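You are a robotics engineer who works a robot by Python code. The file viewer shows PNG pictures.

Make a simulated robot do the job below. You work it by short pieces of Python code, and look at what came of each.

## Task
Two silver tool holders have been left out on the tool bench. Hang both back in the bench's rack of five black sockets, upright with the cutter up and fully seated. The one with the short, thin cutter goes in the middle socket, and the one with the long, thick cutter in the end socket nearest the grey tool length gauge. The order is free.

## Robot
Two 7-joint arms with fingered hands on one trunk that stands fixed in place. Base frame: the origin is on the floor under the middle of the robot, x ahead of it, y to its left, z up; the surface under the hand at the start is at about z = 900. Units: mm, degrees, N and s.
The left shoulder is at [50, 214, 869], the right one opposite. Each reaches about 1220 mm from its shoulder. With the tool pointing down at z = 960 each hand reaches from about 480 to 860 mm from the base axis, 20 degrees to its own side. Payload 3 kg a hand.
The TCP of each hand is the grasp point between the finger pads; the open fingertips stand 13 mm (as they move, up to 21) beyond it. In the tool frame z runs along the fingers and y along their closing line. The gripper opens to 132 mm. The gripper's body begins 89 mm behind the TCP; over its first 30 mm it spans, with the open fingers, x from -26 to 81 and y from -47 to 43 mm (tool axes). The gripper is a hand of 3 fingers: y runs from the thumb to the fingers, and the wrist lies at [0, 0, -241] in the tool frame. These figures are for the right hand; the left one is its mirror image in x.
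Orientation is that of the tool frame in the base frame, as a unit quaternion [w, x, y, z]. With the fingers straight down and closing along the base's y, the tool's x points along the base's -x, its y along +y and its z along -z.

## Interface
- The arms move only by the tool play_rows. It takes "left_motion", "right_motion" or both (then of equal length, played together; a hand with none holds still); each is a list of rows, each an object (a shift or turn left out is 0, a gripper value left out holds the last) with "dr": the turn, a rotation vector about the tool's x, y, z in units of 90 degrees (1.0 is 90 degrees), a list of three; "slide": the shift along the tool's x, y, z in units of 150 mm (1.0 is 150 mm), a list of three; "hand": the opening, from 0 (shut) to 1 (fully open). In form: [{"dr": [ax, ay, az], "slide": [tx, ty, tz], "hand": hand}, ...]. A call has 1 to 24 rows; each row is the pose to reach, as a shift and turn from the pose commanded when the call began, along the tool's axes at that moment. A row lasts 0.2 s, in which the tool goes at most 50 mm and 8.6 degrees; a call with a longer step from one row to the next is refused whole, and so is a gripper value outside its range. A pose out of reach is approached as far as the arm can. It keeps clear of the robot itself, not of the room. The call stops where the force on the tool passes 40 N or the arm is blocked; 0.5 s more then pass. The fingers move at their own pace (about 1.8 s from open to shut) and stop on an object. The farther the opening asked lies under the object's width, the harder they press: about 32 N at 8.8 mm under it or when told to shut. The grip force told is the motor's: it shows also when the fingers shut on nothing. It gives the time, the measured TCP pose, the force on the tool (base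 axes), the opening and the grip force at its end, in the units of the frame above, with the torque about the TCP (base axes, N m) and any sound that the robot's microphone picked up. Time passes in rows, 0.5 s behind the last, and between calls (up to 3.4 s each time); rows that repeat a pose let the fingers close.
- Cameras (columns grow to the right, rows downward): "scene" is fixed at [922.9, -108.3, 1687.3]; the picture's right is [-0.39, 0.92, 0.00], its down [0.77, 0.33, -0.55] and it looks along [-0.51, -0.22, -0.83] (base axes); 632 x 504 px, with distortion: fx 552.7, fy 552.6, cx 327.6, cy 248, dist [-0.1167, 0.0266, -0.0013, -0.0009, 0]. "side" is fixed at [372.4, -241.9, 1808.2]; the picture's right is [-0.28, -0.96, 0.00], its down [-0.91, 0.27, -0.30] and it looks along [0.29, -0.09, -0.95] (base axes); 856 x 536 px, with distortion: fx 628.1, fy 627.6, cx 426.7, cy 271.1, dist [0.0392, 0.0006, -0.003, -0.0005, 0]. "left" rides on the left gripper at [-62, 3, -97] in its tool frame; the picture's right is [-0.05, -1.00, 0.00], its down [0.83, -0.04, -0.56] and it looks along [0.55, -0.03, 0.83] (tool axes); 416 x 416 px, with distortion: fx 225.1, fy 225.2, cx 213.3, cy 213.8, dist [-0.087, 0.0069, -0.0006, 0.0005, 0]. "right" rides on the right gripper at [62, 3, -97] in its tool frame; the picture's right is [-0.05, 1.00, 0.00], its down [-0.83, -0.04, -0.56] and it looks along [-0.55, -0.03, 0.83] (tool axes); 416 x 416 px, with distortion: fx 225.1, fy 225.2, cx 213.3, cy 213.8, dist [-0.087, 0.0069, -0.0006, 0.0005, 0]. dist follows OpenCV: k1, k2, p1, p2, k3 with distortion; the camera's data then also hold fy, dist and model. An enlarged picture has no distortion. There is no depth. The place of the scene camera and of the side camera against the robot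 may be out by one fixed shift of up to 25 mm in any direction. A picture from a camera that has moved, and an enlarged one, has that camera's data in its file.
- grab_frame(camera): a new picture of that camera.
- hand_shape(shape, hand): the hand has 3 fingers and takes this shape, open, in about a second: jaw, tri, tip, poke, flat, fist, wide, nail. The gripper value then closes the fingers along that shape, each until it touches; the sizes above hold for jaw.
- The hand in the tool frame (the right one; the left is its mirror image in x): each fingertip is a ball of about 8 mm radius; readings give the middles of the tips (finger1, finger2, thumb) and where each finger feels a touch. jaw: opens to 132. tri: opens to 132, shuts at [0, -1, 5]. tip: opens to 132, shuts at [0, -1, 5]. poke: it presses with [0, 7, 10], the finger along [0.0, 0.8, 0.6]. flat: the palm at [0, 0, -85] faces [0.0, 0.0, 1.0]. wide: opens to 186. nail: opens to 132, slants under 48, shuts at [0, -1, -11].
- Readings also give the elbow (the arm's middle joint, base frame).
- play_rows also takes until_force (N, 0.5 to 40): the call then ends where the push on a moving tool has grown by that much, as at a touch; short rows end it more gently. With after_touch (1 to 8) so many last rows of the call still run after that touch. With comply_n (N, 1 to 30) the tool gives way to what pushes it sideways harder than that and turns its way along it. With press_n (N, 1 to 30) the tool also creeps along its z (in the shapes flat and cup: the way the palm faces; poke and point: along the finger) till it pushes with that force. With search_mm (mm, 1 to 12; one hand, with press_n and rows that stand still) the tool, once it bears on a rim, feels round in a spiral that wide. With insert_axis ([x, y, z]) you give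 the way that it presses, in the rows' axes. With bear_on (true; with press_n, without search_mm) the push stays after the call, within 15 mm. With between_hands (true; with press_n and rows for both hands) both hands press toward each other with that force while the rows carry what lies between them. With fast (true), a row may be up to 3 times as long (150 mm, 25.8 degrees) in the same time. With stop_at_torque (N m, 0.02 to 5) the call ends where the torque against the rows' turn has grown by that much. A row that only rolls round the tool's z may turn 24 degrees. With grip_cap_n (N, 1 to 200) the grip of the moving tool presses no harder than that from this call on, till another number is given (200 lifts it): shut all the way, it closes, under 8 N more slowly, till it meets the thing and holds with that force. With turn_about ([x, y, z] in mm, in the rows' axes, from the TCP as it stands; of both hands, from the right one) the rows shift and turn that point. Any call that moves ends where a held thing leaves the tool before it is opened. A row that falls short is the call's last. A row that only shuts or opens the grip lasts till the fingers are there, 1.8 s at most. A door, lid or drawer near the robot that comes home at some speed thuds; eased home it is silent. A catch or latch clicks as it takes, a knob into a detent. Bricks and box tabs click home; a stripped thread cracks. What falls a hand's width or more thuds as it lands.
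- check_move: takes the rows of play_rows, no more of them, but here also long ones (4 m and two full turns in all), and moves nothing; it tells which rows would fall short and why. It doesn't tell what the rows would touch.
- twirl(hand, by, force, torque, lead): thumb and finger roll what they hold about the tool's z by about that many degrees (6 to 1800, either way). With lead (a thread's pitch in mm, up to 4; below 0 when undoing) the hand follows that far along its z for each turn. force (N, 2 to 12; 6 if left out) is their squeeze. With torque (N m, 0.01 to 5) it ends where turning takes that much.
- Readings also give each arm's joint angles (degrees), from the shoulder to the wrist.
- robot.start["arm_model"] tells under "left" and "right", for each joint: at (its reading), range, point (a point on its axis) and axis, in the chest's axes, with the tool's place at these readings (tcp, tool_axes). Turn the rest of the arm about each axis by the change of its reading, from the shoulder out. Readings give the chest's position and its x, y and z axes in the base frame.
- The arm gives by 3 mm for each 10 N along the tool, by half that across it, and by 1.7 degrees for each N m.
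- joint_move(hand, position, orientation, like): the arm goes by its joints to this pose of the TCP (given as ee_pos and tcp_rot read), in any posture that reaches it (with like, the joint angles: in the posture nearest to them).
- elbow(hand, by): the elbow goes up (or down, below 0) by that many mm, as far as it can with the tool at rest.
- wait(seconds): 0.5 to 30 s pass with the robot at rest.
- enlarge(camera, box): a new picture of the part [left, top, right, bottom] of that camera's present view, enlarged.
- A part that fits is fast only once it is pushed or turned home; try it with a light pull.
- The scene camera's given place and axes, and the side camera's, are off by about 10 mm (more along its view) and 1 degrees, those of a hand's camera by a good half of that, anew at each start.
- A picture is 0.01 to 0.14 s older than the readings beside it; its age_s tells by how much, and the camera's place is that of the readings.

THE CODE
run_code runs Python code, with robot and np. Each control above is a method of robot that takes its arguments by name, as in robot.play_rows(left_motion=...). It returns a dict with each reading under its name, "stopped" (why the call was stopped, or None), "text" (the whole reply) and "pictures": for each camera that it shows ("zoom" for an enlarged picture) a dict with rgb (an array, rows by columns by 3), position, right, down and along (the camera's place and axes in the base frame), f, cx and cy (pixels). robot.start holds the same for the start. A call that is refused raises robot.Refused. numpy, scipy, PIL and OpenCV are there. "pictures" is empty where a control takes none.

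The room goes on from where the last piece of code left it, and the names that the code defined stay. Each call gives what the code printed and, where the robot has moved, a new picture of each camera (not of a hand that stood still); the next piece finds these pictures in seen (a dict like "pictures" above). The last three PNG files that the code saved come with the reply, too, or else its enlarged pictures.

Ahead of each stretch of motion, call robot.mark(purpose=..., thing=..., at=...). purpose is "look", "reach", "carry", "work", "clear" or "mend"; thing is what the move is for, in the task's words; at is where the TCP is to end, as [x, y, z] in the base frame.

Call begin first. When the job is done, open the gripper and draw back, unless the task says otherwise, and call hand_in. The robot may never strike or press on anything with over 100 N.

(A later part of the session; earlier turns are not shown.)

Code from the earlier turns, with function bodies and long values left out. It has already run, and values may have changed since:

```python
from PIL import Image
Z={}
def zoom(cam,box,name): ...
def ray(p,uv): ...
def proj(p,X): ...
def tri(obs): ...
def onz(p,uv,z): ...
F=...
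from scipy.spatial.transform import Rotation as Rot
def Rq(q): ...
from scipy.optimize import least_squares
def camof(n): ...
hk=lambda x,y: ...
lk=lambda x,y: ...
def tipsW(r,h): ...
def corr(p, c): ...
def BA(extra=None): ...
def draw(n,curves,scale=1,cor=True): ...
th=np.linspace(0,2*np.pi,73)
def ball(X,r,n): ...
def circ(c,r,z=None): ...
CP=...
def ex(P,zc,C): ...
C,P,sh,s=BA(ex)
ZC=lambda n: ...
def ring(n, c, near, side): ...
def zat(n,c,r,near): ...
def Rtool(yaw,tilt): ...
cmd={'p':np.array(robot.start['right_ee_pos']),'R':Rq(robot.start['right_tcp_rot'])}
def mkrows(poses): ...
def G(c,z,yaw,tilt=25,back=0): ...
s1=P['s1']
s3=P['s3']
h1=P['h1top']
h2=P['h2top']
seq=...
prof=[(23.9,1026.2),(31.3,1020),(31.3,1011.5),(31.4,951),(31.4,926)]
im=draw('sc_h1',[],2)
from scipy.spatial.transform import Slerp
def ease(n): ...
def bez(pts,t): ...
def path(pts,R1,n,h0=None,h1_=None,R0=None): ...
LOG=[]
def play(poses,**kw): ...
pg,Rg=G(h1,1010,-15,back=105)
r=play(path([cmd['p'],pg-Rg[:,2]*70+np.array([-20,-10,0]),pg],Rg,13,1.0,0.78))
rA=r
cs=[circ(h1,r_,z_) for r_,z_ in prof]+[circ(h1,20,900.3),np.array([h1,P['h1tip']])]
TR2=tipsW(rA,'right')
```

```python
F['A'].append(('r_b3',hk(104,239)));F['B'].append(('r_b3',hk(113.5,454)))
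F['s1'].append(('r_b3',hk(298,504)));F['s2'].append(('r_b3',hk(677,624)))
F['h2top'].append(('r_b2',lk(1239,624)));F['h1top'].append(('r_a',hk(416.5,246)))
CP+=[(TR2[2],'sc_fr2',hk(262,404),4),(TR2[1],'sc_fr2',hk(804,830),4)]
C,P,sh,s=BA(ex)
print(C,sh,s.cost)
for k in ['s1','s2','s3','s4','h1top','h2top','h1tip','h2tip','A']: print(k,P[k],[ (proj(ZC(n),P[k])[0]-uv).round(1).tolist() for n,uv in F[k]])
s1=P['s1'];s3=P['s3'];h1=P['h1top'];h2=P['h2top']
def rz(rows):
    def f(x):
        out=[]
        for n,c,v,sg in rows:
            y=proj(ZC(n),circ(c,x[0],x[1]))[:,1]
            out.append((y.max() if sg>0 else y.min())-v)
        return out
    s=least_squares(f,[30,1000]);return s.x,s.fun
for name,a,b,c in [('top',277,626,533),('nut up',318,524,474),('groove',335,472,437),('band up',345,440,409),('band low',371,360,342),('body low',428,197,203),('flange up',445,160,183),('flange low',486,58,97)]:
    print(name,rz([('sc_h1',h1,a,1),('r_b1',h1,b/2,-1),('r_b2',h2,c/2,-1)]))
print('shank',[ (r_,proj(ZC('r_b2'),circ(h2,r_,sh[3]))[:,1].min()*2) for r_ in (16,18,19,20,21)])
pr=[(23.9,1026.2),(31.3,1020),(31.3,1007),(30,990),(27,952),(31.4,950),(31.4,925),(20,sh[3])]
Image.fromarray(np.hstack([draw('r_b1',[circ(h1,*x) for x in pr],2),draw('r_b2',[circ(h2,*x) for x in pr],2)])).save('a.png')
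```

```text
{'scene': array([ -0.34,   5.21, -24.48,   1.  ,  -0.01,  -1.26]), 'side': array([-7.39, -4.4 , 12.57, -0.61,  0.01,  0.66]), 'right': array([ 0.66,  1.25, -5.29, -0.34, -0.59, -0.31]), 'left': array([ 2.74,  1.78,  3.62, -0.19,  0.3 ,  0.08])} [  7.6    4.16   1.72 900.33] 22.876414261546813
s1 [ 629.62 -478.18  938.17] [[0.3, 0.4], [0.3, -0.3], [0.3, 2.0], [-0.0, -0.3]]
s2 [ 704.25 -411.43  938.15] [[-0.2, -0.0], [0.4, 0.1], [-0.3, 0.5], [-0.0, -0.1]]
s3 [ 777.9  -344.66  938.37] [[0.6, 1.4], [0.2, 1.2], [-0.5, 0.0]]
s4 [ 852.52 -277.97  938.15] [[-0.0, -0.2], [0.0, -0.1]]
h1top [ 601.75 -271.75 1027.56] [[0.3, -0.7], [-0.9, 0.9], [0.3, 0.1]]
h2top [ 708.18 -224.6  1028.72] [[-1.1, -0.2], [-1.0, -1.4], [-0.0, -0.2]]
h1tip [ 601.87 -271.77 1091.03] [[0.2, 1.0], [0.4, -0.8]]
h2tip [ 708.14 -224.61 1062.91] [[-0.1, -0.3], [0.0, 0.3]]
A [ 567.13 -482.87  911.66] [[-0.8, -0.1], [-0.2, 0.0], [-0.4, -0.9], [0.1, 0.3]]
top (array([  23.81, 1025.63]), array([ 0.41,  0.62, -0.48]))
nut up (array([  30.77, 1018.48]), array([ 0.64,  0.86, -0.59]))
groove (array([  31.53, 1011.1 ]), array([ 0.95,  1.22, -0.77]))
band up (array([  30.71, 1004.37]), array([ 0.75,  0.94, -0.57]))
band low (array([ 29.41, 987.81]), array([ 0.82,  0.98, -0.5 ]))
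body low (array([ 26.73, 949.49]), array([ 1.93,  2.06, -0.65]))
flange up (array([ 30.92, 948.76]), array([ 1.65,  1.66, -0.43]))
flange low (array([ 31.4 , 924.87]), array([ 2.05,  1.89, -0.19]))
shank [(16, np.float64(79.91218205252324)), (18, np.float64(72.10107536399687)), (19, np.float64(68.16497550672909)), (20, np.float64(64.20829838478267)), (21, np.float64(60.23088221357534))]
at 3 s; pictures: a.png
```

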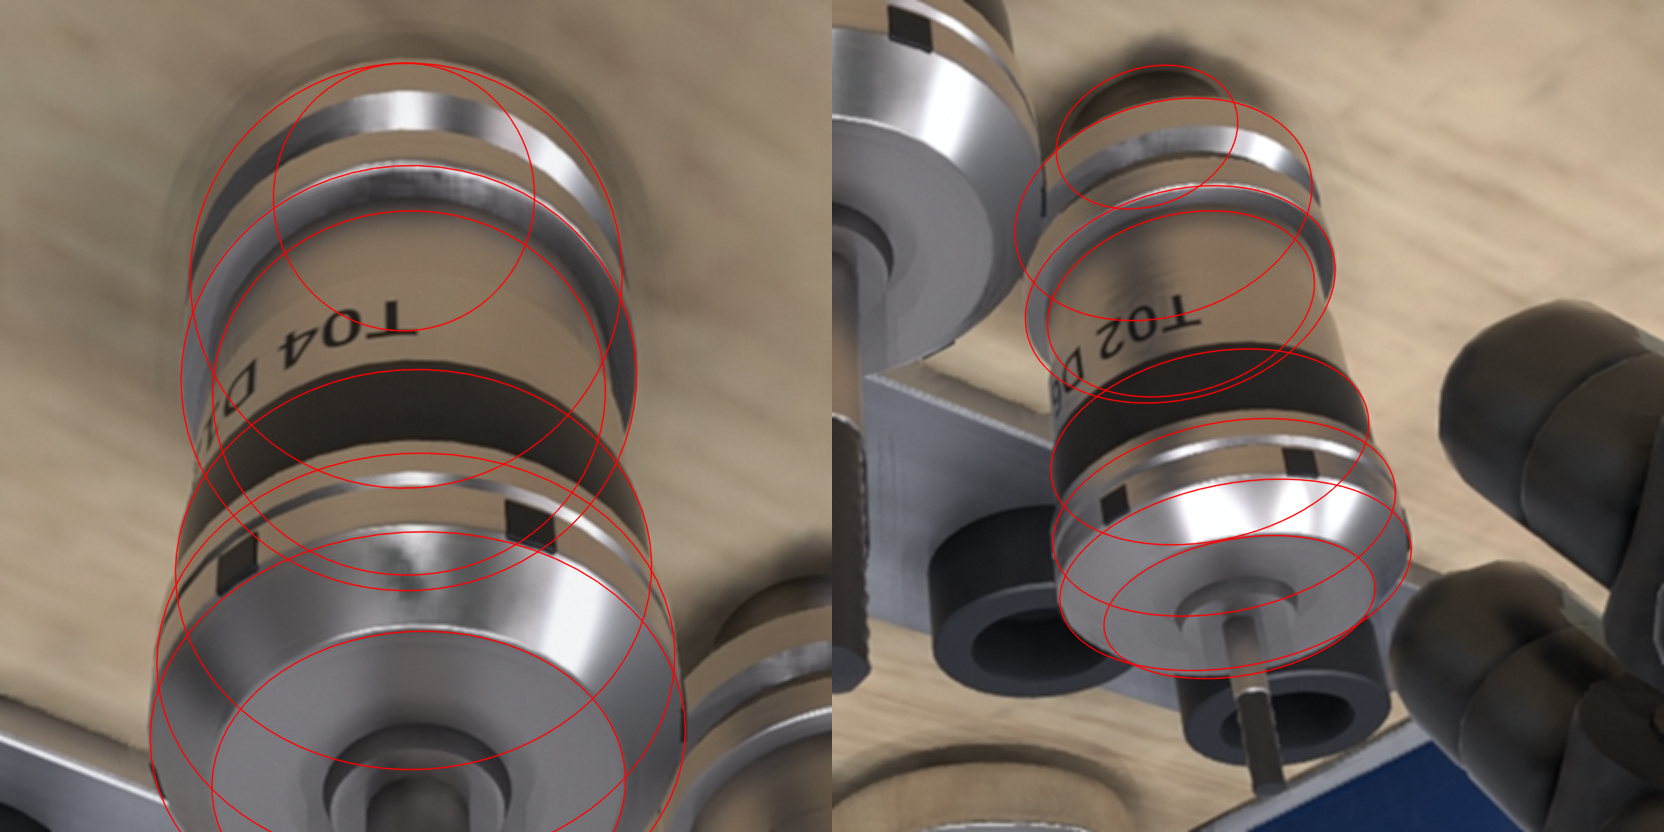

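```python
def G(c,z,yaw,tilt=25,back=0,tz=6.0):
    R=Rtool(yaw,tilt);return np.array([c[0],c[1],z])-R[:,2]*(tz+back),R
pg,Rg=G(h1,1005,-15)
robot.mark(purpose='reach',thing='tool holder with the long, thick cutter',at=pg.tolist())
r=play(path([cmd['p'],pg],Rg,8,0.78,0.61))
rB=r
T=tipsW(r,'right');print(T, (T[0]+T[1])/4+T[2]/2, h1)
Z['r_c0']=robot.grab_frame(camera='right')['pictures']['right']
pr=[(23.9,1025.6),(31,1018.5),(30.7,1004.4),(29.5,988),(31.2,949),(31.4,925)]
Image.fromarray(draw('r_c0',[circ(h1,*x) for x in pr]+[ball(t,8,'r_c0') for t in T],3)).save('a.png')
zoom('scene',[250,220,390,355],'sc_c')
```

```text
time: 5.0
right_ee_pos: [598.4, -271.4, 1011.5]
right_tcp_rot: [0.215, 0.127, 0.968, -0.029]
right_ft_force: [0.9, -0.2, 0.2]
right_torque: [0.01, -0.02, 0.01]
right_width: 80.1
right_grasp_force: 0.1
right_shape: jaw
right_fingertips: [[12.6, 47.2, 5.5], [-11.5, 48.0, 6.5], [0.7, -48.6, 4.7]]
right_joint angles: [6.7, 2.6, -5.6, 28.4, 10.6, 11.3, -85.2]
right_elbow: [283.7, -198.1, 1416.3]
right joints allow a turn about the tool's z of: [290.0, -130.0]
cmd [ 599.3  -271.1  1010.44] meas-cmd [-0.9  -0.3   1.06] rot [-0.1  -0.03  0.03]
[[ 601.81 -223.47 1001.11]
 [ 623.52 -228.43 1010.41]
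 [ 587.16 -318.71 1007.02]] [ 599.91 -272.33 1006.39] [ 601.75 -271.75 1027.56]
sc_c (504, 632, 3) {'position': array([ 922.9, -108.3, 1687.3]), 'right': array([-0.39,  0.92,  0.  ]), 'down': array([ 0.77,  0.33, -0.55]), 'along': array([-0.51, -0.22, -0.83]), 'f': 2051.5, 'cx': 344.2, 'cy': 104.1, 'age_s': 0.034}
at 5 s; pictures: scene, right, side, a.png, sc_c.png
```

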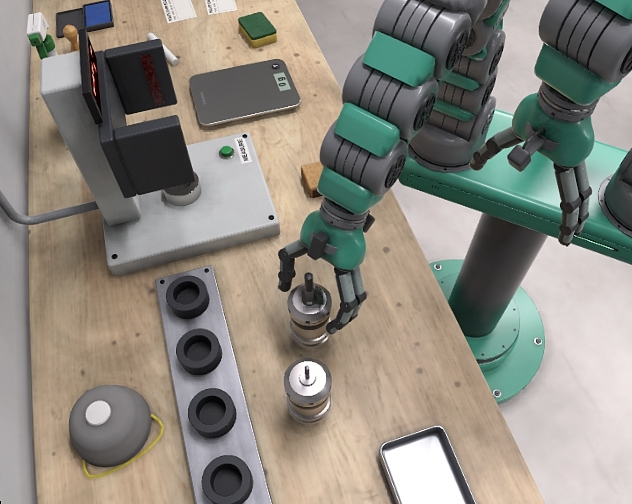

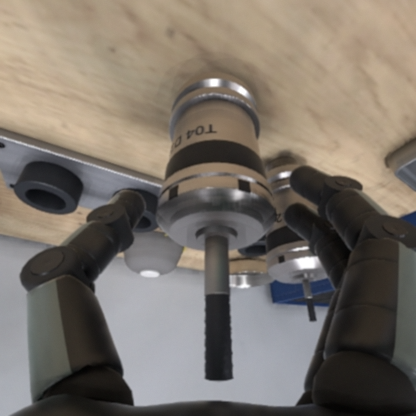

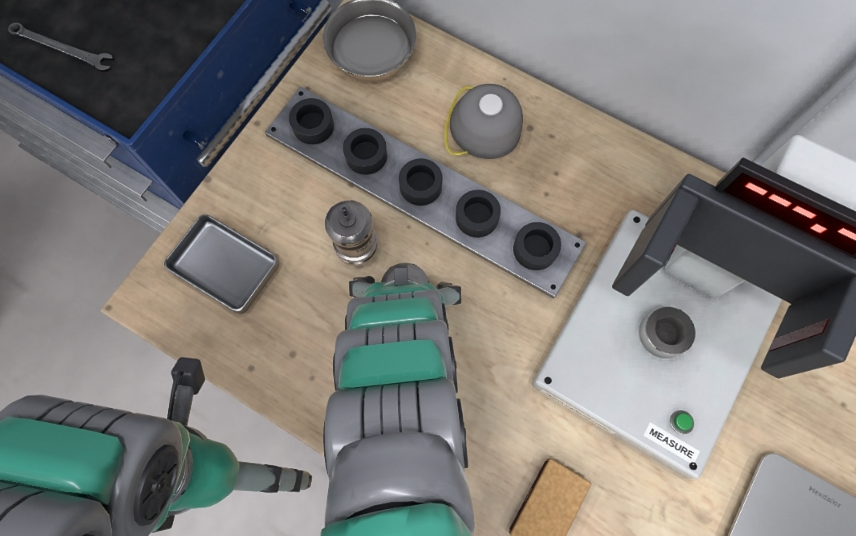

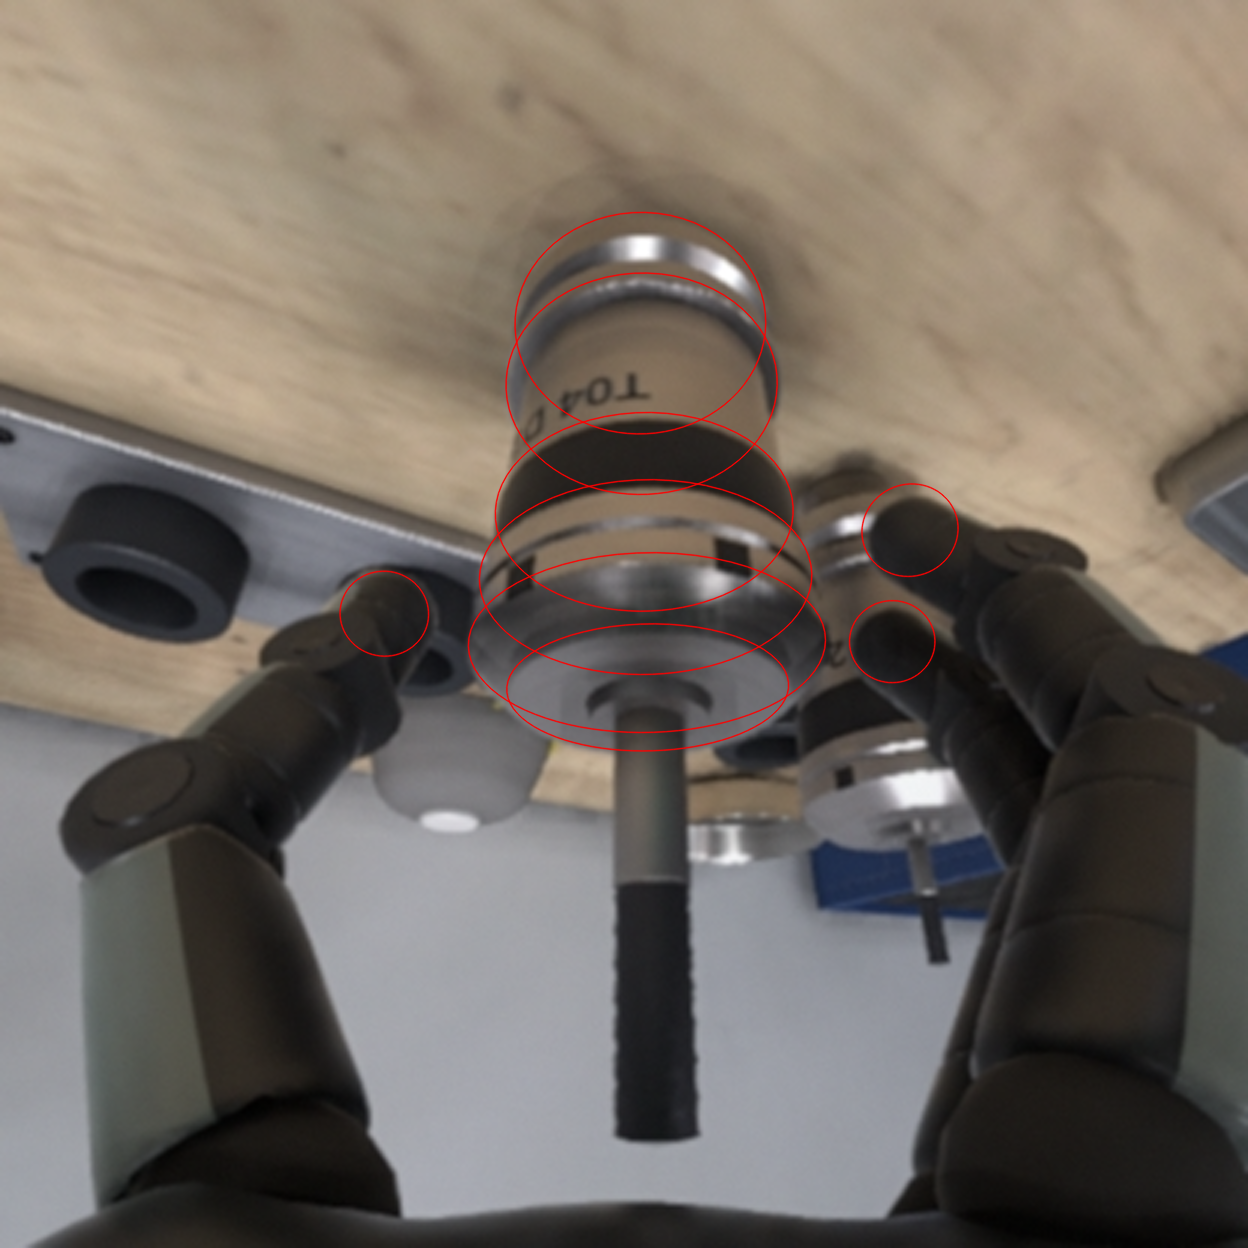

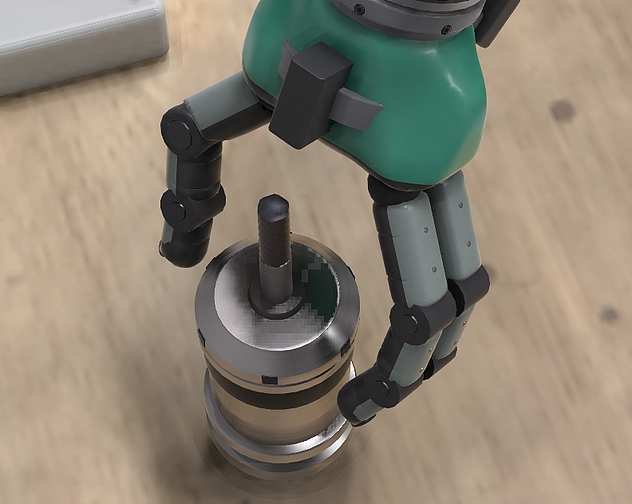

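```python
p=cmd['p']+np.array([1.5,0.2,-1.0]);R=cmd['R']
r=play([(p,R,0.55),(p,R,0.49),(p,R,0.42),(p,R,0.3),(p,R,0.0)])
rC=r
T=tipsW(r,'right');print(T, (T[0]+T[1])/4+T[2]/2, h1)
Z['r_d0']=robot.grab_frame(camera='right')['pictures']['right']
Image.fromarray(draw('r_d0',[circ(h1,*x) for x in pr]+[ball(t,8,'r_d0') for t in T],3)).save('a.png')
zoom('scene',[250,220,390,355],'sc_d')
```

```text
time: 7.4
right_ee_pos: [601.0, -270.9, 1010.1]
right_tcp_rot: [0.215, 0.126, 0.968, -0.03]
right_ft_force: [1.6, -3.1, -0.6]
right_mean force: [0.12, -1.14, -0.19]
right_torque: [-0.1, -0.01, 0.0]
right_width: 53.6
right_grasp_force: 32.5
right_shape: jaw
right_fingertips: [[12.2, 33.2, 5.4], [-11.7, 35.4, 5.1], [0.2, -36.3, 3.2]]
right_touch: [[9.4, 28.9, 3.0], [-9.9, 29.7, 4.3], [-0.6, -29.9, 2.6]]
right_joint angles: [6.6, 2.7, -5.7, 28.4, 10.6, 11.2, -85.2]
right_elbow: [283.9, -196.7, 1416.6]
right joints allow a turn about the tool's z of: [290.0, -130.0]
cmd [ 600.8  -270.9  1009.44] meas-cmd [ 0.2  -0.    0.66] rot [-0.24 -0.01  0.12]
[[ 601.05 -236.6   999.91]
 [ 622.42 -239.96 1010.3 ]
 [ 592.81 -306.3  1007.26]] [ 602.27 -272.29 1006.18] [ 601.75 -271.75 1027.56]
sc_d (504, 632, 3) {'position': array([ 922.9, -108.3, 1687.3]), 'right': array([-0.39,  0.92,  0.  ]), 'down': array([ 0.77,  0.33, -0.55]), 'along': array([-0.51, -0.22, -0.83]), 'f': 2051.5, 'cx': 344.2, 'cy': 104.1, 'age_s': 0.033}
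at 7 s; pictures: scene, right, side, a.png, sc_d.png
```

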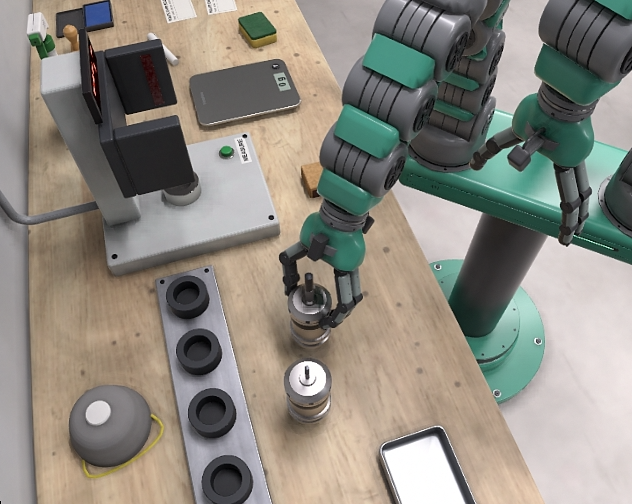

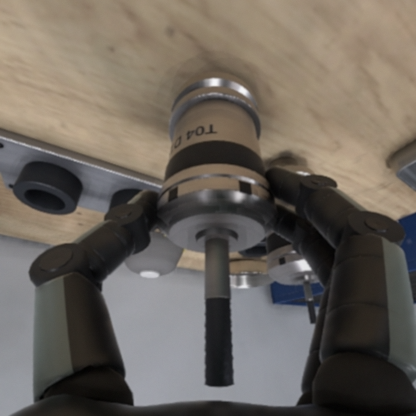

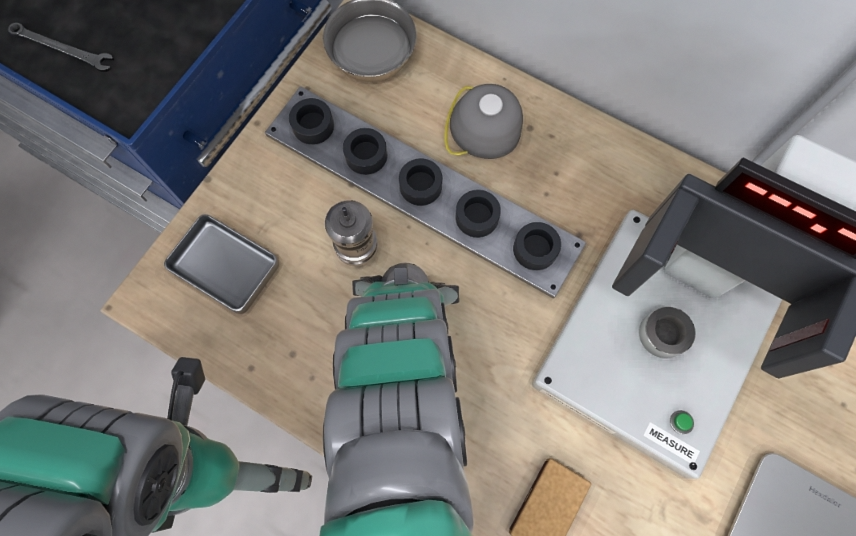

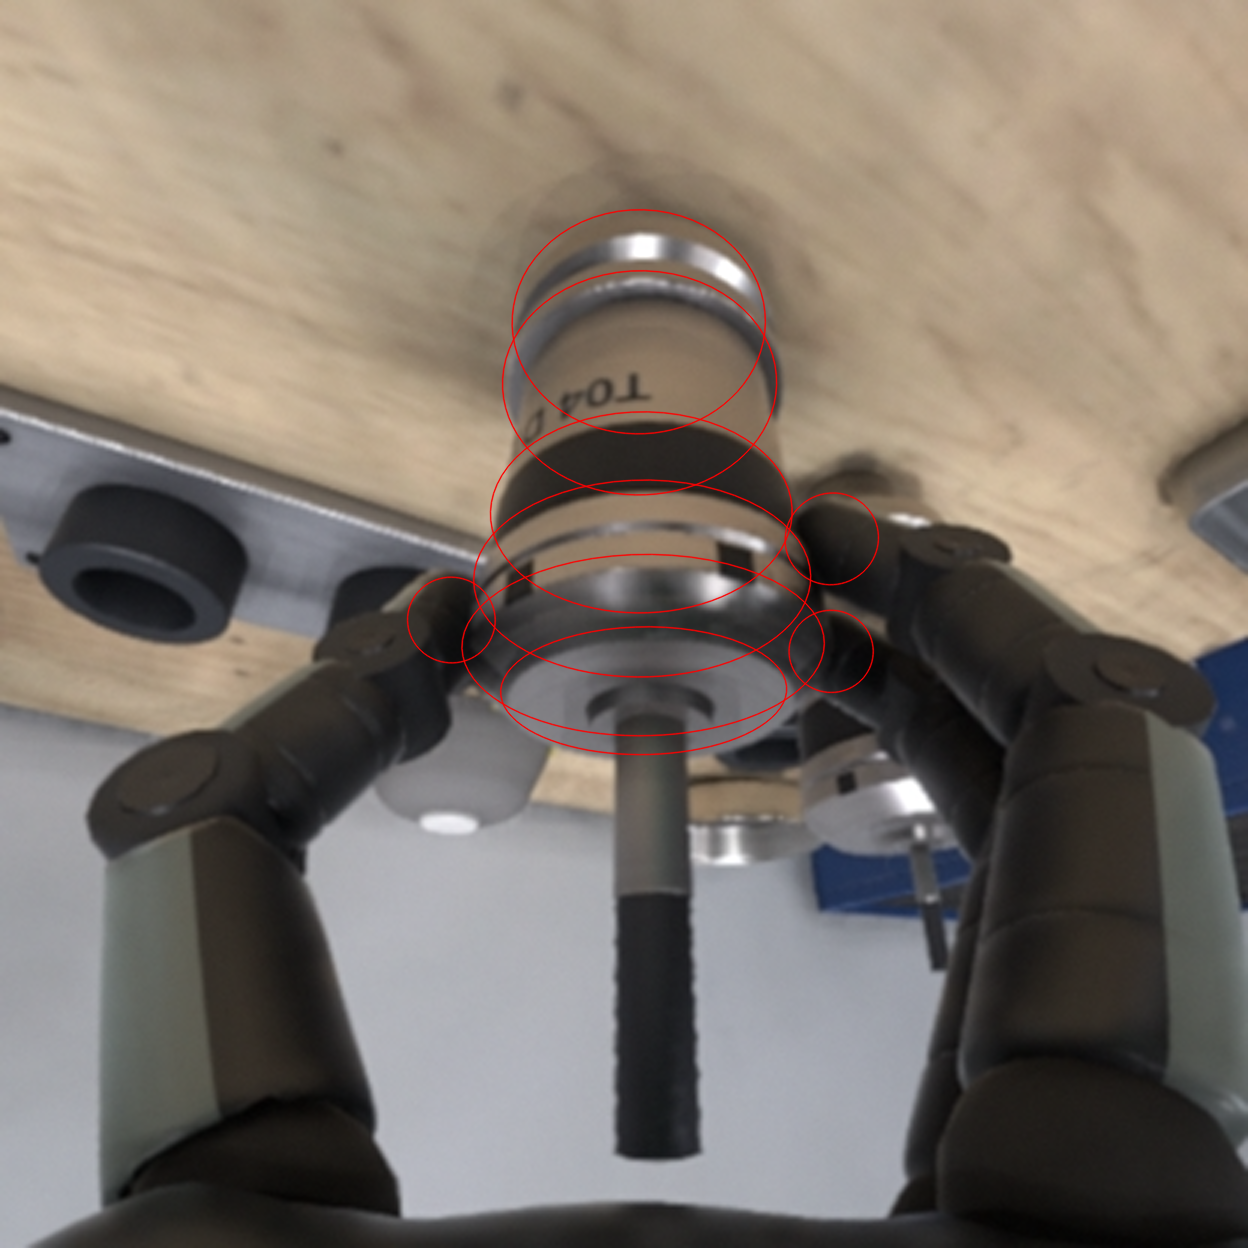

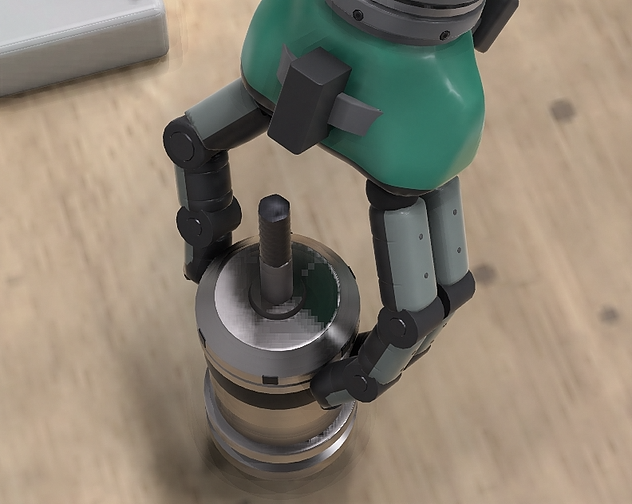

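```python
Rgrasp=Rq(rC['right_tcp_rot']);pgrasp=np.array(rC['right_ee_pos'])
off=Rgrasp.T@(np.array([h1[0],h1[1],900.3])-pgrasp)  # shank bottom in tool
ax=Rgrasp.T@np.array([0,0,1.])
print(off,ax)
robot.mark(purpose='carry',thing='tool holder with the long, thick cutter',at=G(s1,1019,-30)[0].tolist())
r=play(path([cmd['p'],cmd['p']+[0,0,45]],cmd['R'],6))
rD=r
def held(r):
    R=Rq(r['right_tcp_rot']);return np.array(r['right_ee_pos'])+R@off,R@ax
def circ3(b,a,r_,h):
    u=np.cross(a,[0,1,0]);u/=np.linalg.norm(u);v=np.cross(a,u)
    return b+a*h+r_*(np.outer(np.cos(th),u)+np.outer(np.sin(th),v))
PR=[(23.9,125.3),(31,118.2),(30.7,104.1),(29.5,87.7),(31.2,48.7),(31.4,24.7),(19,0)]
b,a=held(r);print(b,a)
Z['r_e0']=robot.grab_frame(camera='right')['pictures']['right']
zoom('scene',[250,200,390,355],'sc_e')
cs=[circ3(b,a,*x) for x in PR]+[np.array([b+a*127,b+a*190.7])]
Image.fromarray(draw('r_e0',cs,3)).save('a.png')
Image.fromarray(draw('sc_e',cs,2)).save('b.png')
```

```text
[45.68 -0.2  99.85] [-0.42 -0.   -0.91]
time: 9.0
right_ee_pos: [600.3, -271.0, 1055.1]
right_tcp_rot: [0.215, 0.128, 0.968, -0.029]
right_ft_force: [0.4, 0.5, -15.4]
right_torque: [-0.03, 0.0, -0.03]
right_width: 53.1
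right_grasp_force: 32.1
right_shape: jaw
right_fingertips: [[12.2, 33.2, 5.4], [-11.7, 35.4, 5.1], [0.2, -36.3, 3.2]]
right_touch: [[9.0, 29.6, 2.3], [-10.2, 30.1, 4.4], [-0.1, -29.9, 2.7]]
right_joint angles: [7.5, 2.0, -5.7, 26.8, 9.7, 14.0, -84.6]
right_elbow: [268.8, -192.4, 1432.8]
right joints allow a turn about the tool's z of: [290.0, -130.0]
cmd [ 600.8  -270.9  1054.44] meas-cmd [-0.5  -0.1   0.66] rot [-0.07 -0.04 -0.08]
[ 601.09 -271.55  945.3 ] [-0. -0.  1.]
sc_e (504, 632, 3) {'position': array([ 922.9, -108.3, 1687.3]), 'right': array([-0.39,  0.92,  0.  ]), 'down': array([ 0.77,  0.33, -0.55]), 'along': array([-0.51, -0.22, -0.83]), 'f': 1787.9, 'cx': 340.6, 'cy': 155.5, 'age_s': 0.032}
at 9 s; pictures: scene, right, side, sc_e.png, a.png, b.png
```

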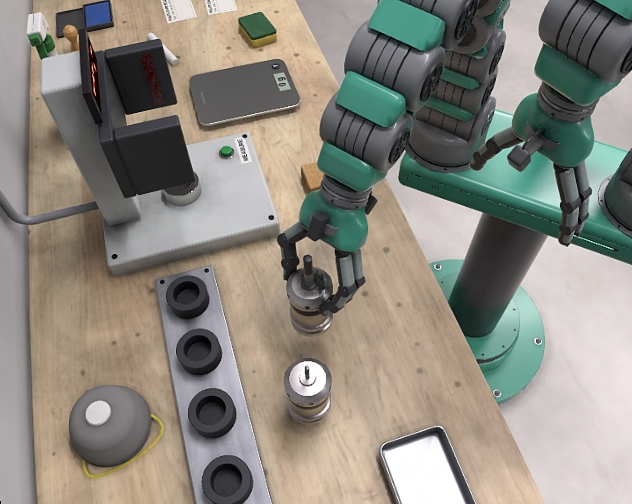

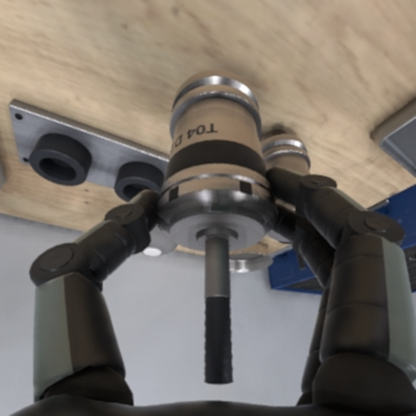

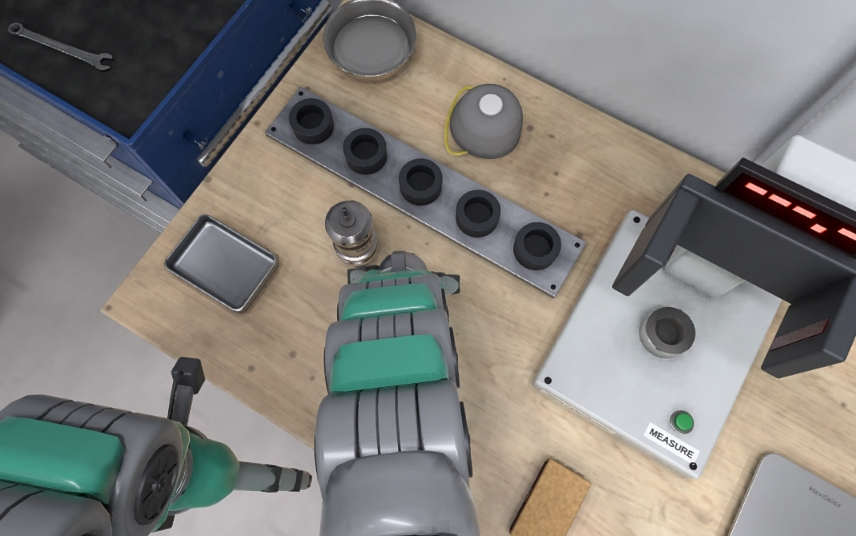

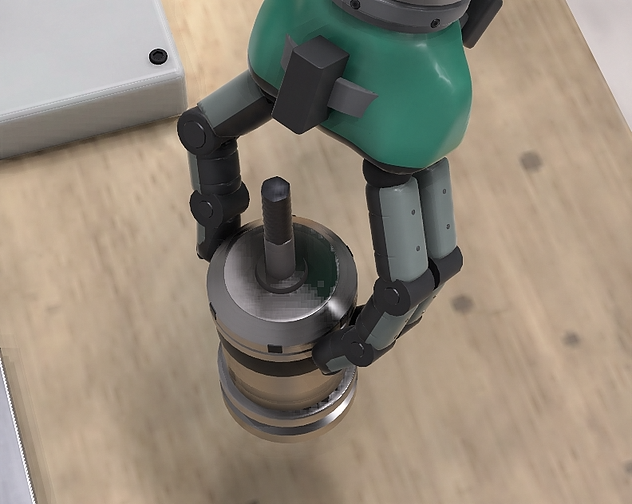

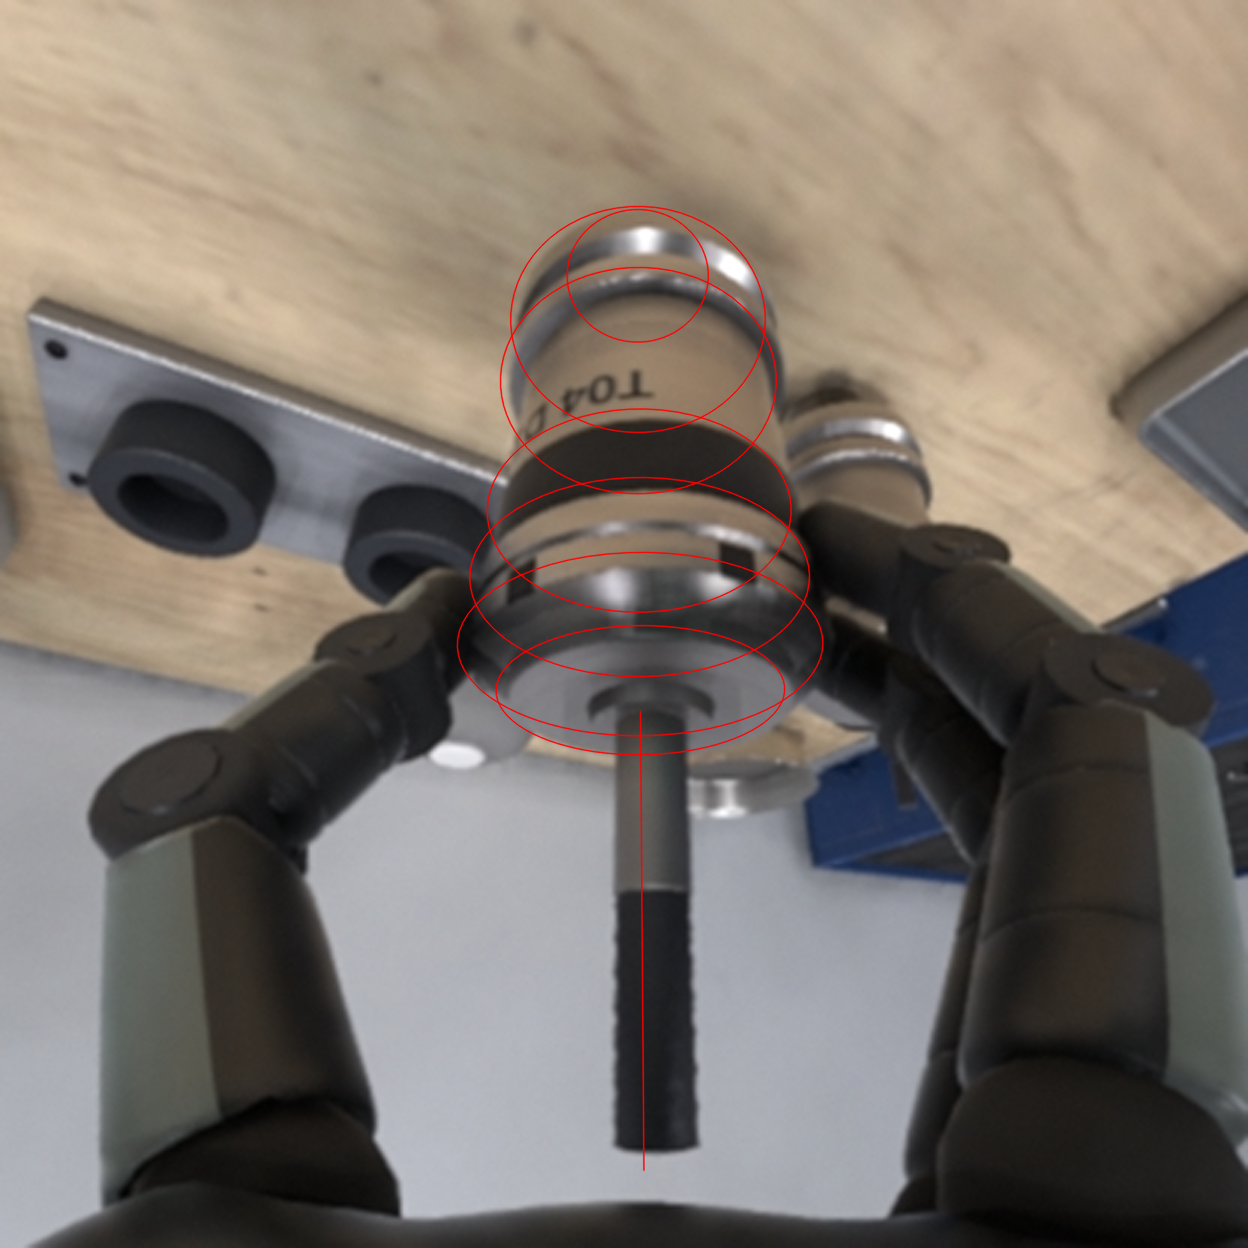

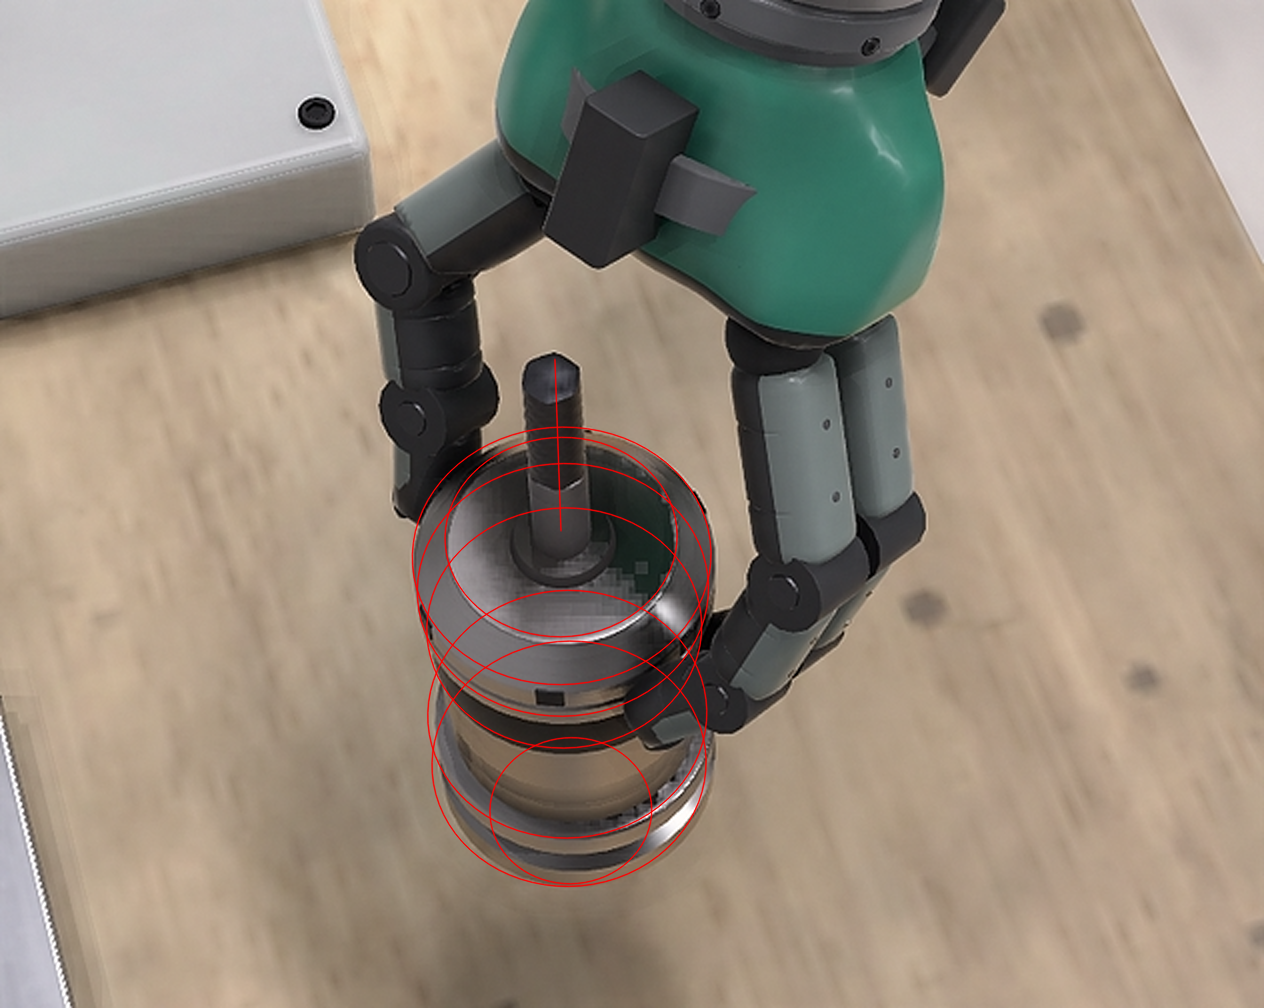

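```python
Rp=Rtool(-30,25)
off2=off+np.array([1.0,1.5,0])
pp=np.array([s1[0],s1[1],949.0])-Rp@off2
p0=cmd['p']
r=play(path([p0,p0+(pp-p0)*0.2+[0,0,18],pp+[0,0,22]-(pp-p0)*0.1,pp],Rp,13))
rE=r
b,a=held(r);print(b,a,s1)
Z['r_f0']=robot.grab_frame(camera='right')['pictures']['right']
zoom('scene',[130,215,250,335],'sc_f')
zoom('right',[150,30,280,160],'r_f')
cs=[circ3(b,a,*x) for x in PR]+[np.array([b+a*127,b+a*190.7])]+[circ(s1,21.2),circ(s1,32.8)]
Image.fromarray(np.hstack([draw('r_f',[],2),draw('r_f',cs,2)])).save('a.png')
Image.fromarray(np.hstack([draw('sc_f',[],2)[:,200:1050],draw('sc_f',cs,2)[:,200:1050]])).save('b.png')
```

```text
time: 11.8
right_ee_pos: [629.0, -478.1, 1060.1]
right_tcp_rot: [0.209, 0.25, 0.944, -0.054]
right_ft_force: [1.5, -0.8, -16.1]
right_torque: [-0.02, 0.01, 0.02]
right_width: 52.9
right_grasp_force: 32.2
right_shape: jaw
right_fingertips: [[12.2, 33.2, 5.4], [-11.7, 35.4, 5.1], [0.2, -36.3, 3.2]]
right_touch: [[9.3, 29.8, 2.9], [-10.2, 29.9, 4.3], [0.7, -29.9, 2.4]]
right_joint angles: [26.3, 6.1, -2.8, 22.2, 3.6, 16.1, -85.4]
right_elbow: [316.2, -315.9, 1416.8]
right joints allow a turn about the tool's z of: [280.0, -110.0]
cmd [ 629.06 -479.36 1059.23] meas-cmd [-0.06  1.26  0.87] rot [ 0.16 -0.01  0.37]
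[ 629.62 -478.36  950.3 ] [-0.   -0.01  1.  ] [ 629.62 -478.18  938.17]
sc_f (504, 632, 3) {'position': array([ 922.9, -108.3, 1687.3]), 'right': array([-0.39,  0.92,  0.  ]), 'down': array([ 0.77,  0.33, -0.55]), 'along': array([-0.51, -0.22, -0.83]), 'f': 2282.9, 'cx': 891.7, 'cy': 137.7, 'age_s': 0.03}
r_f (416, 416, 3) {'position': array([ 547.4, -427.5, 1121. ]), 'right': array([0.54, 0.84, 0.02]), 'down': array([ 0.43, -0.3 ,  0.85]), 'along': array([ 0.73, -0.45, -0.52]), 'f': 653.7, 'cx': 202.9, 'cy': 572.8, 'age_s': 0.03}
at 12 s; pictures: scene, right, side, r_f.png, a.png, b.png
```

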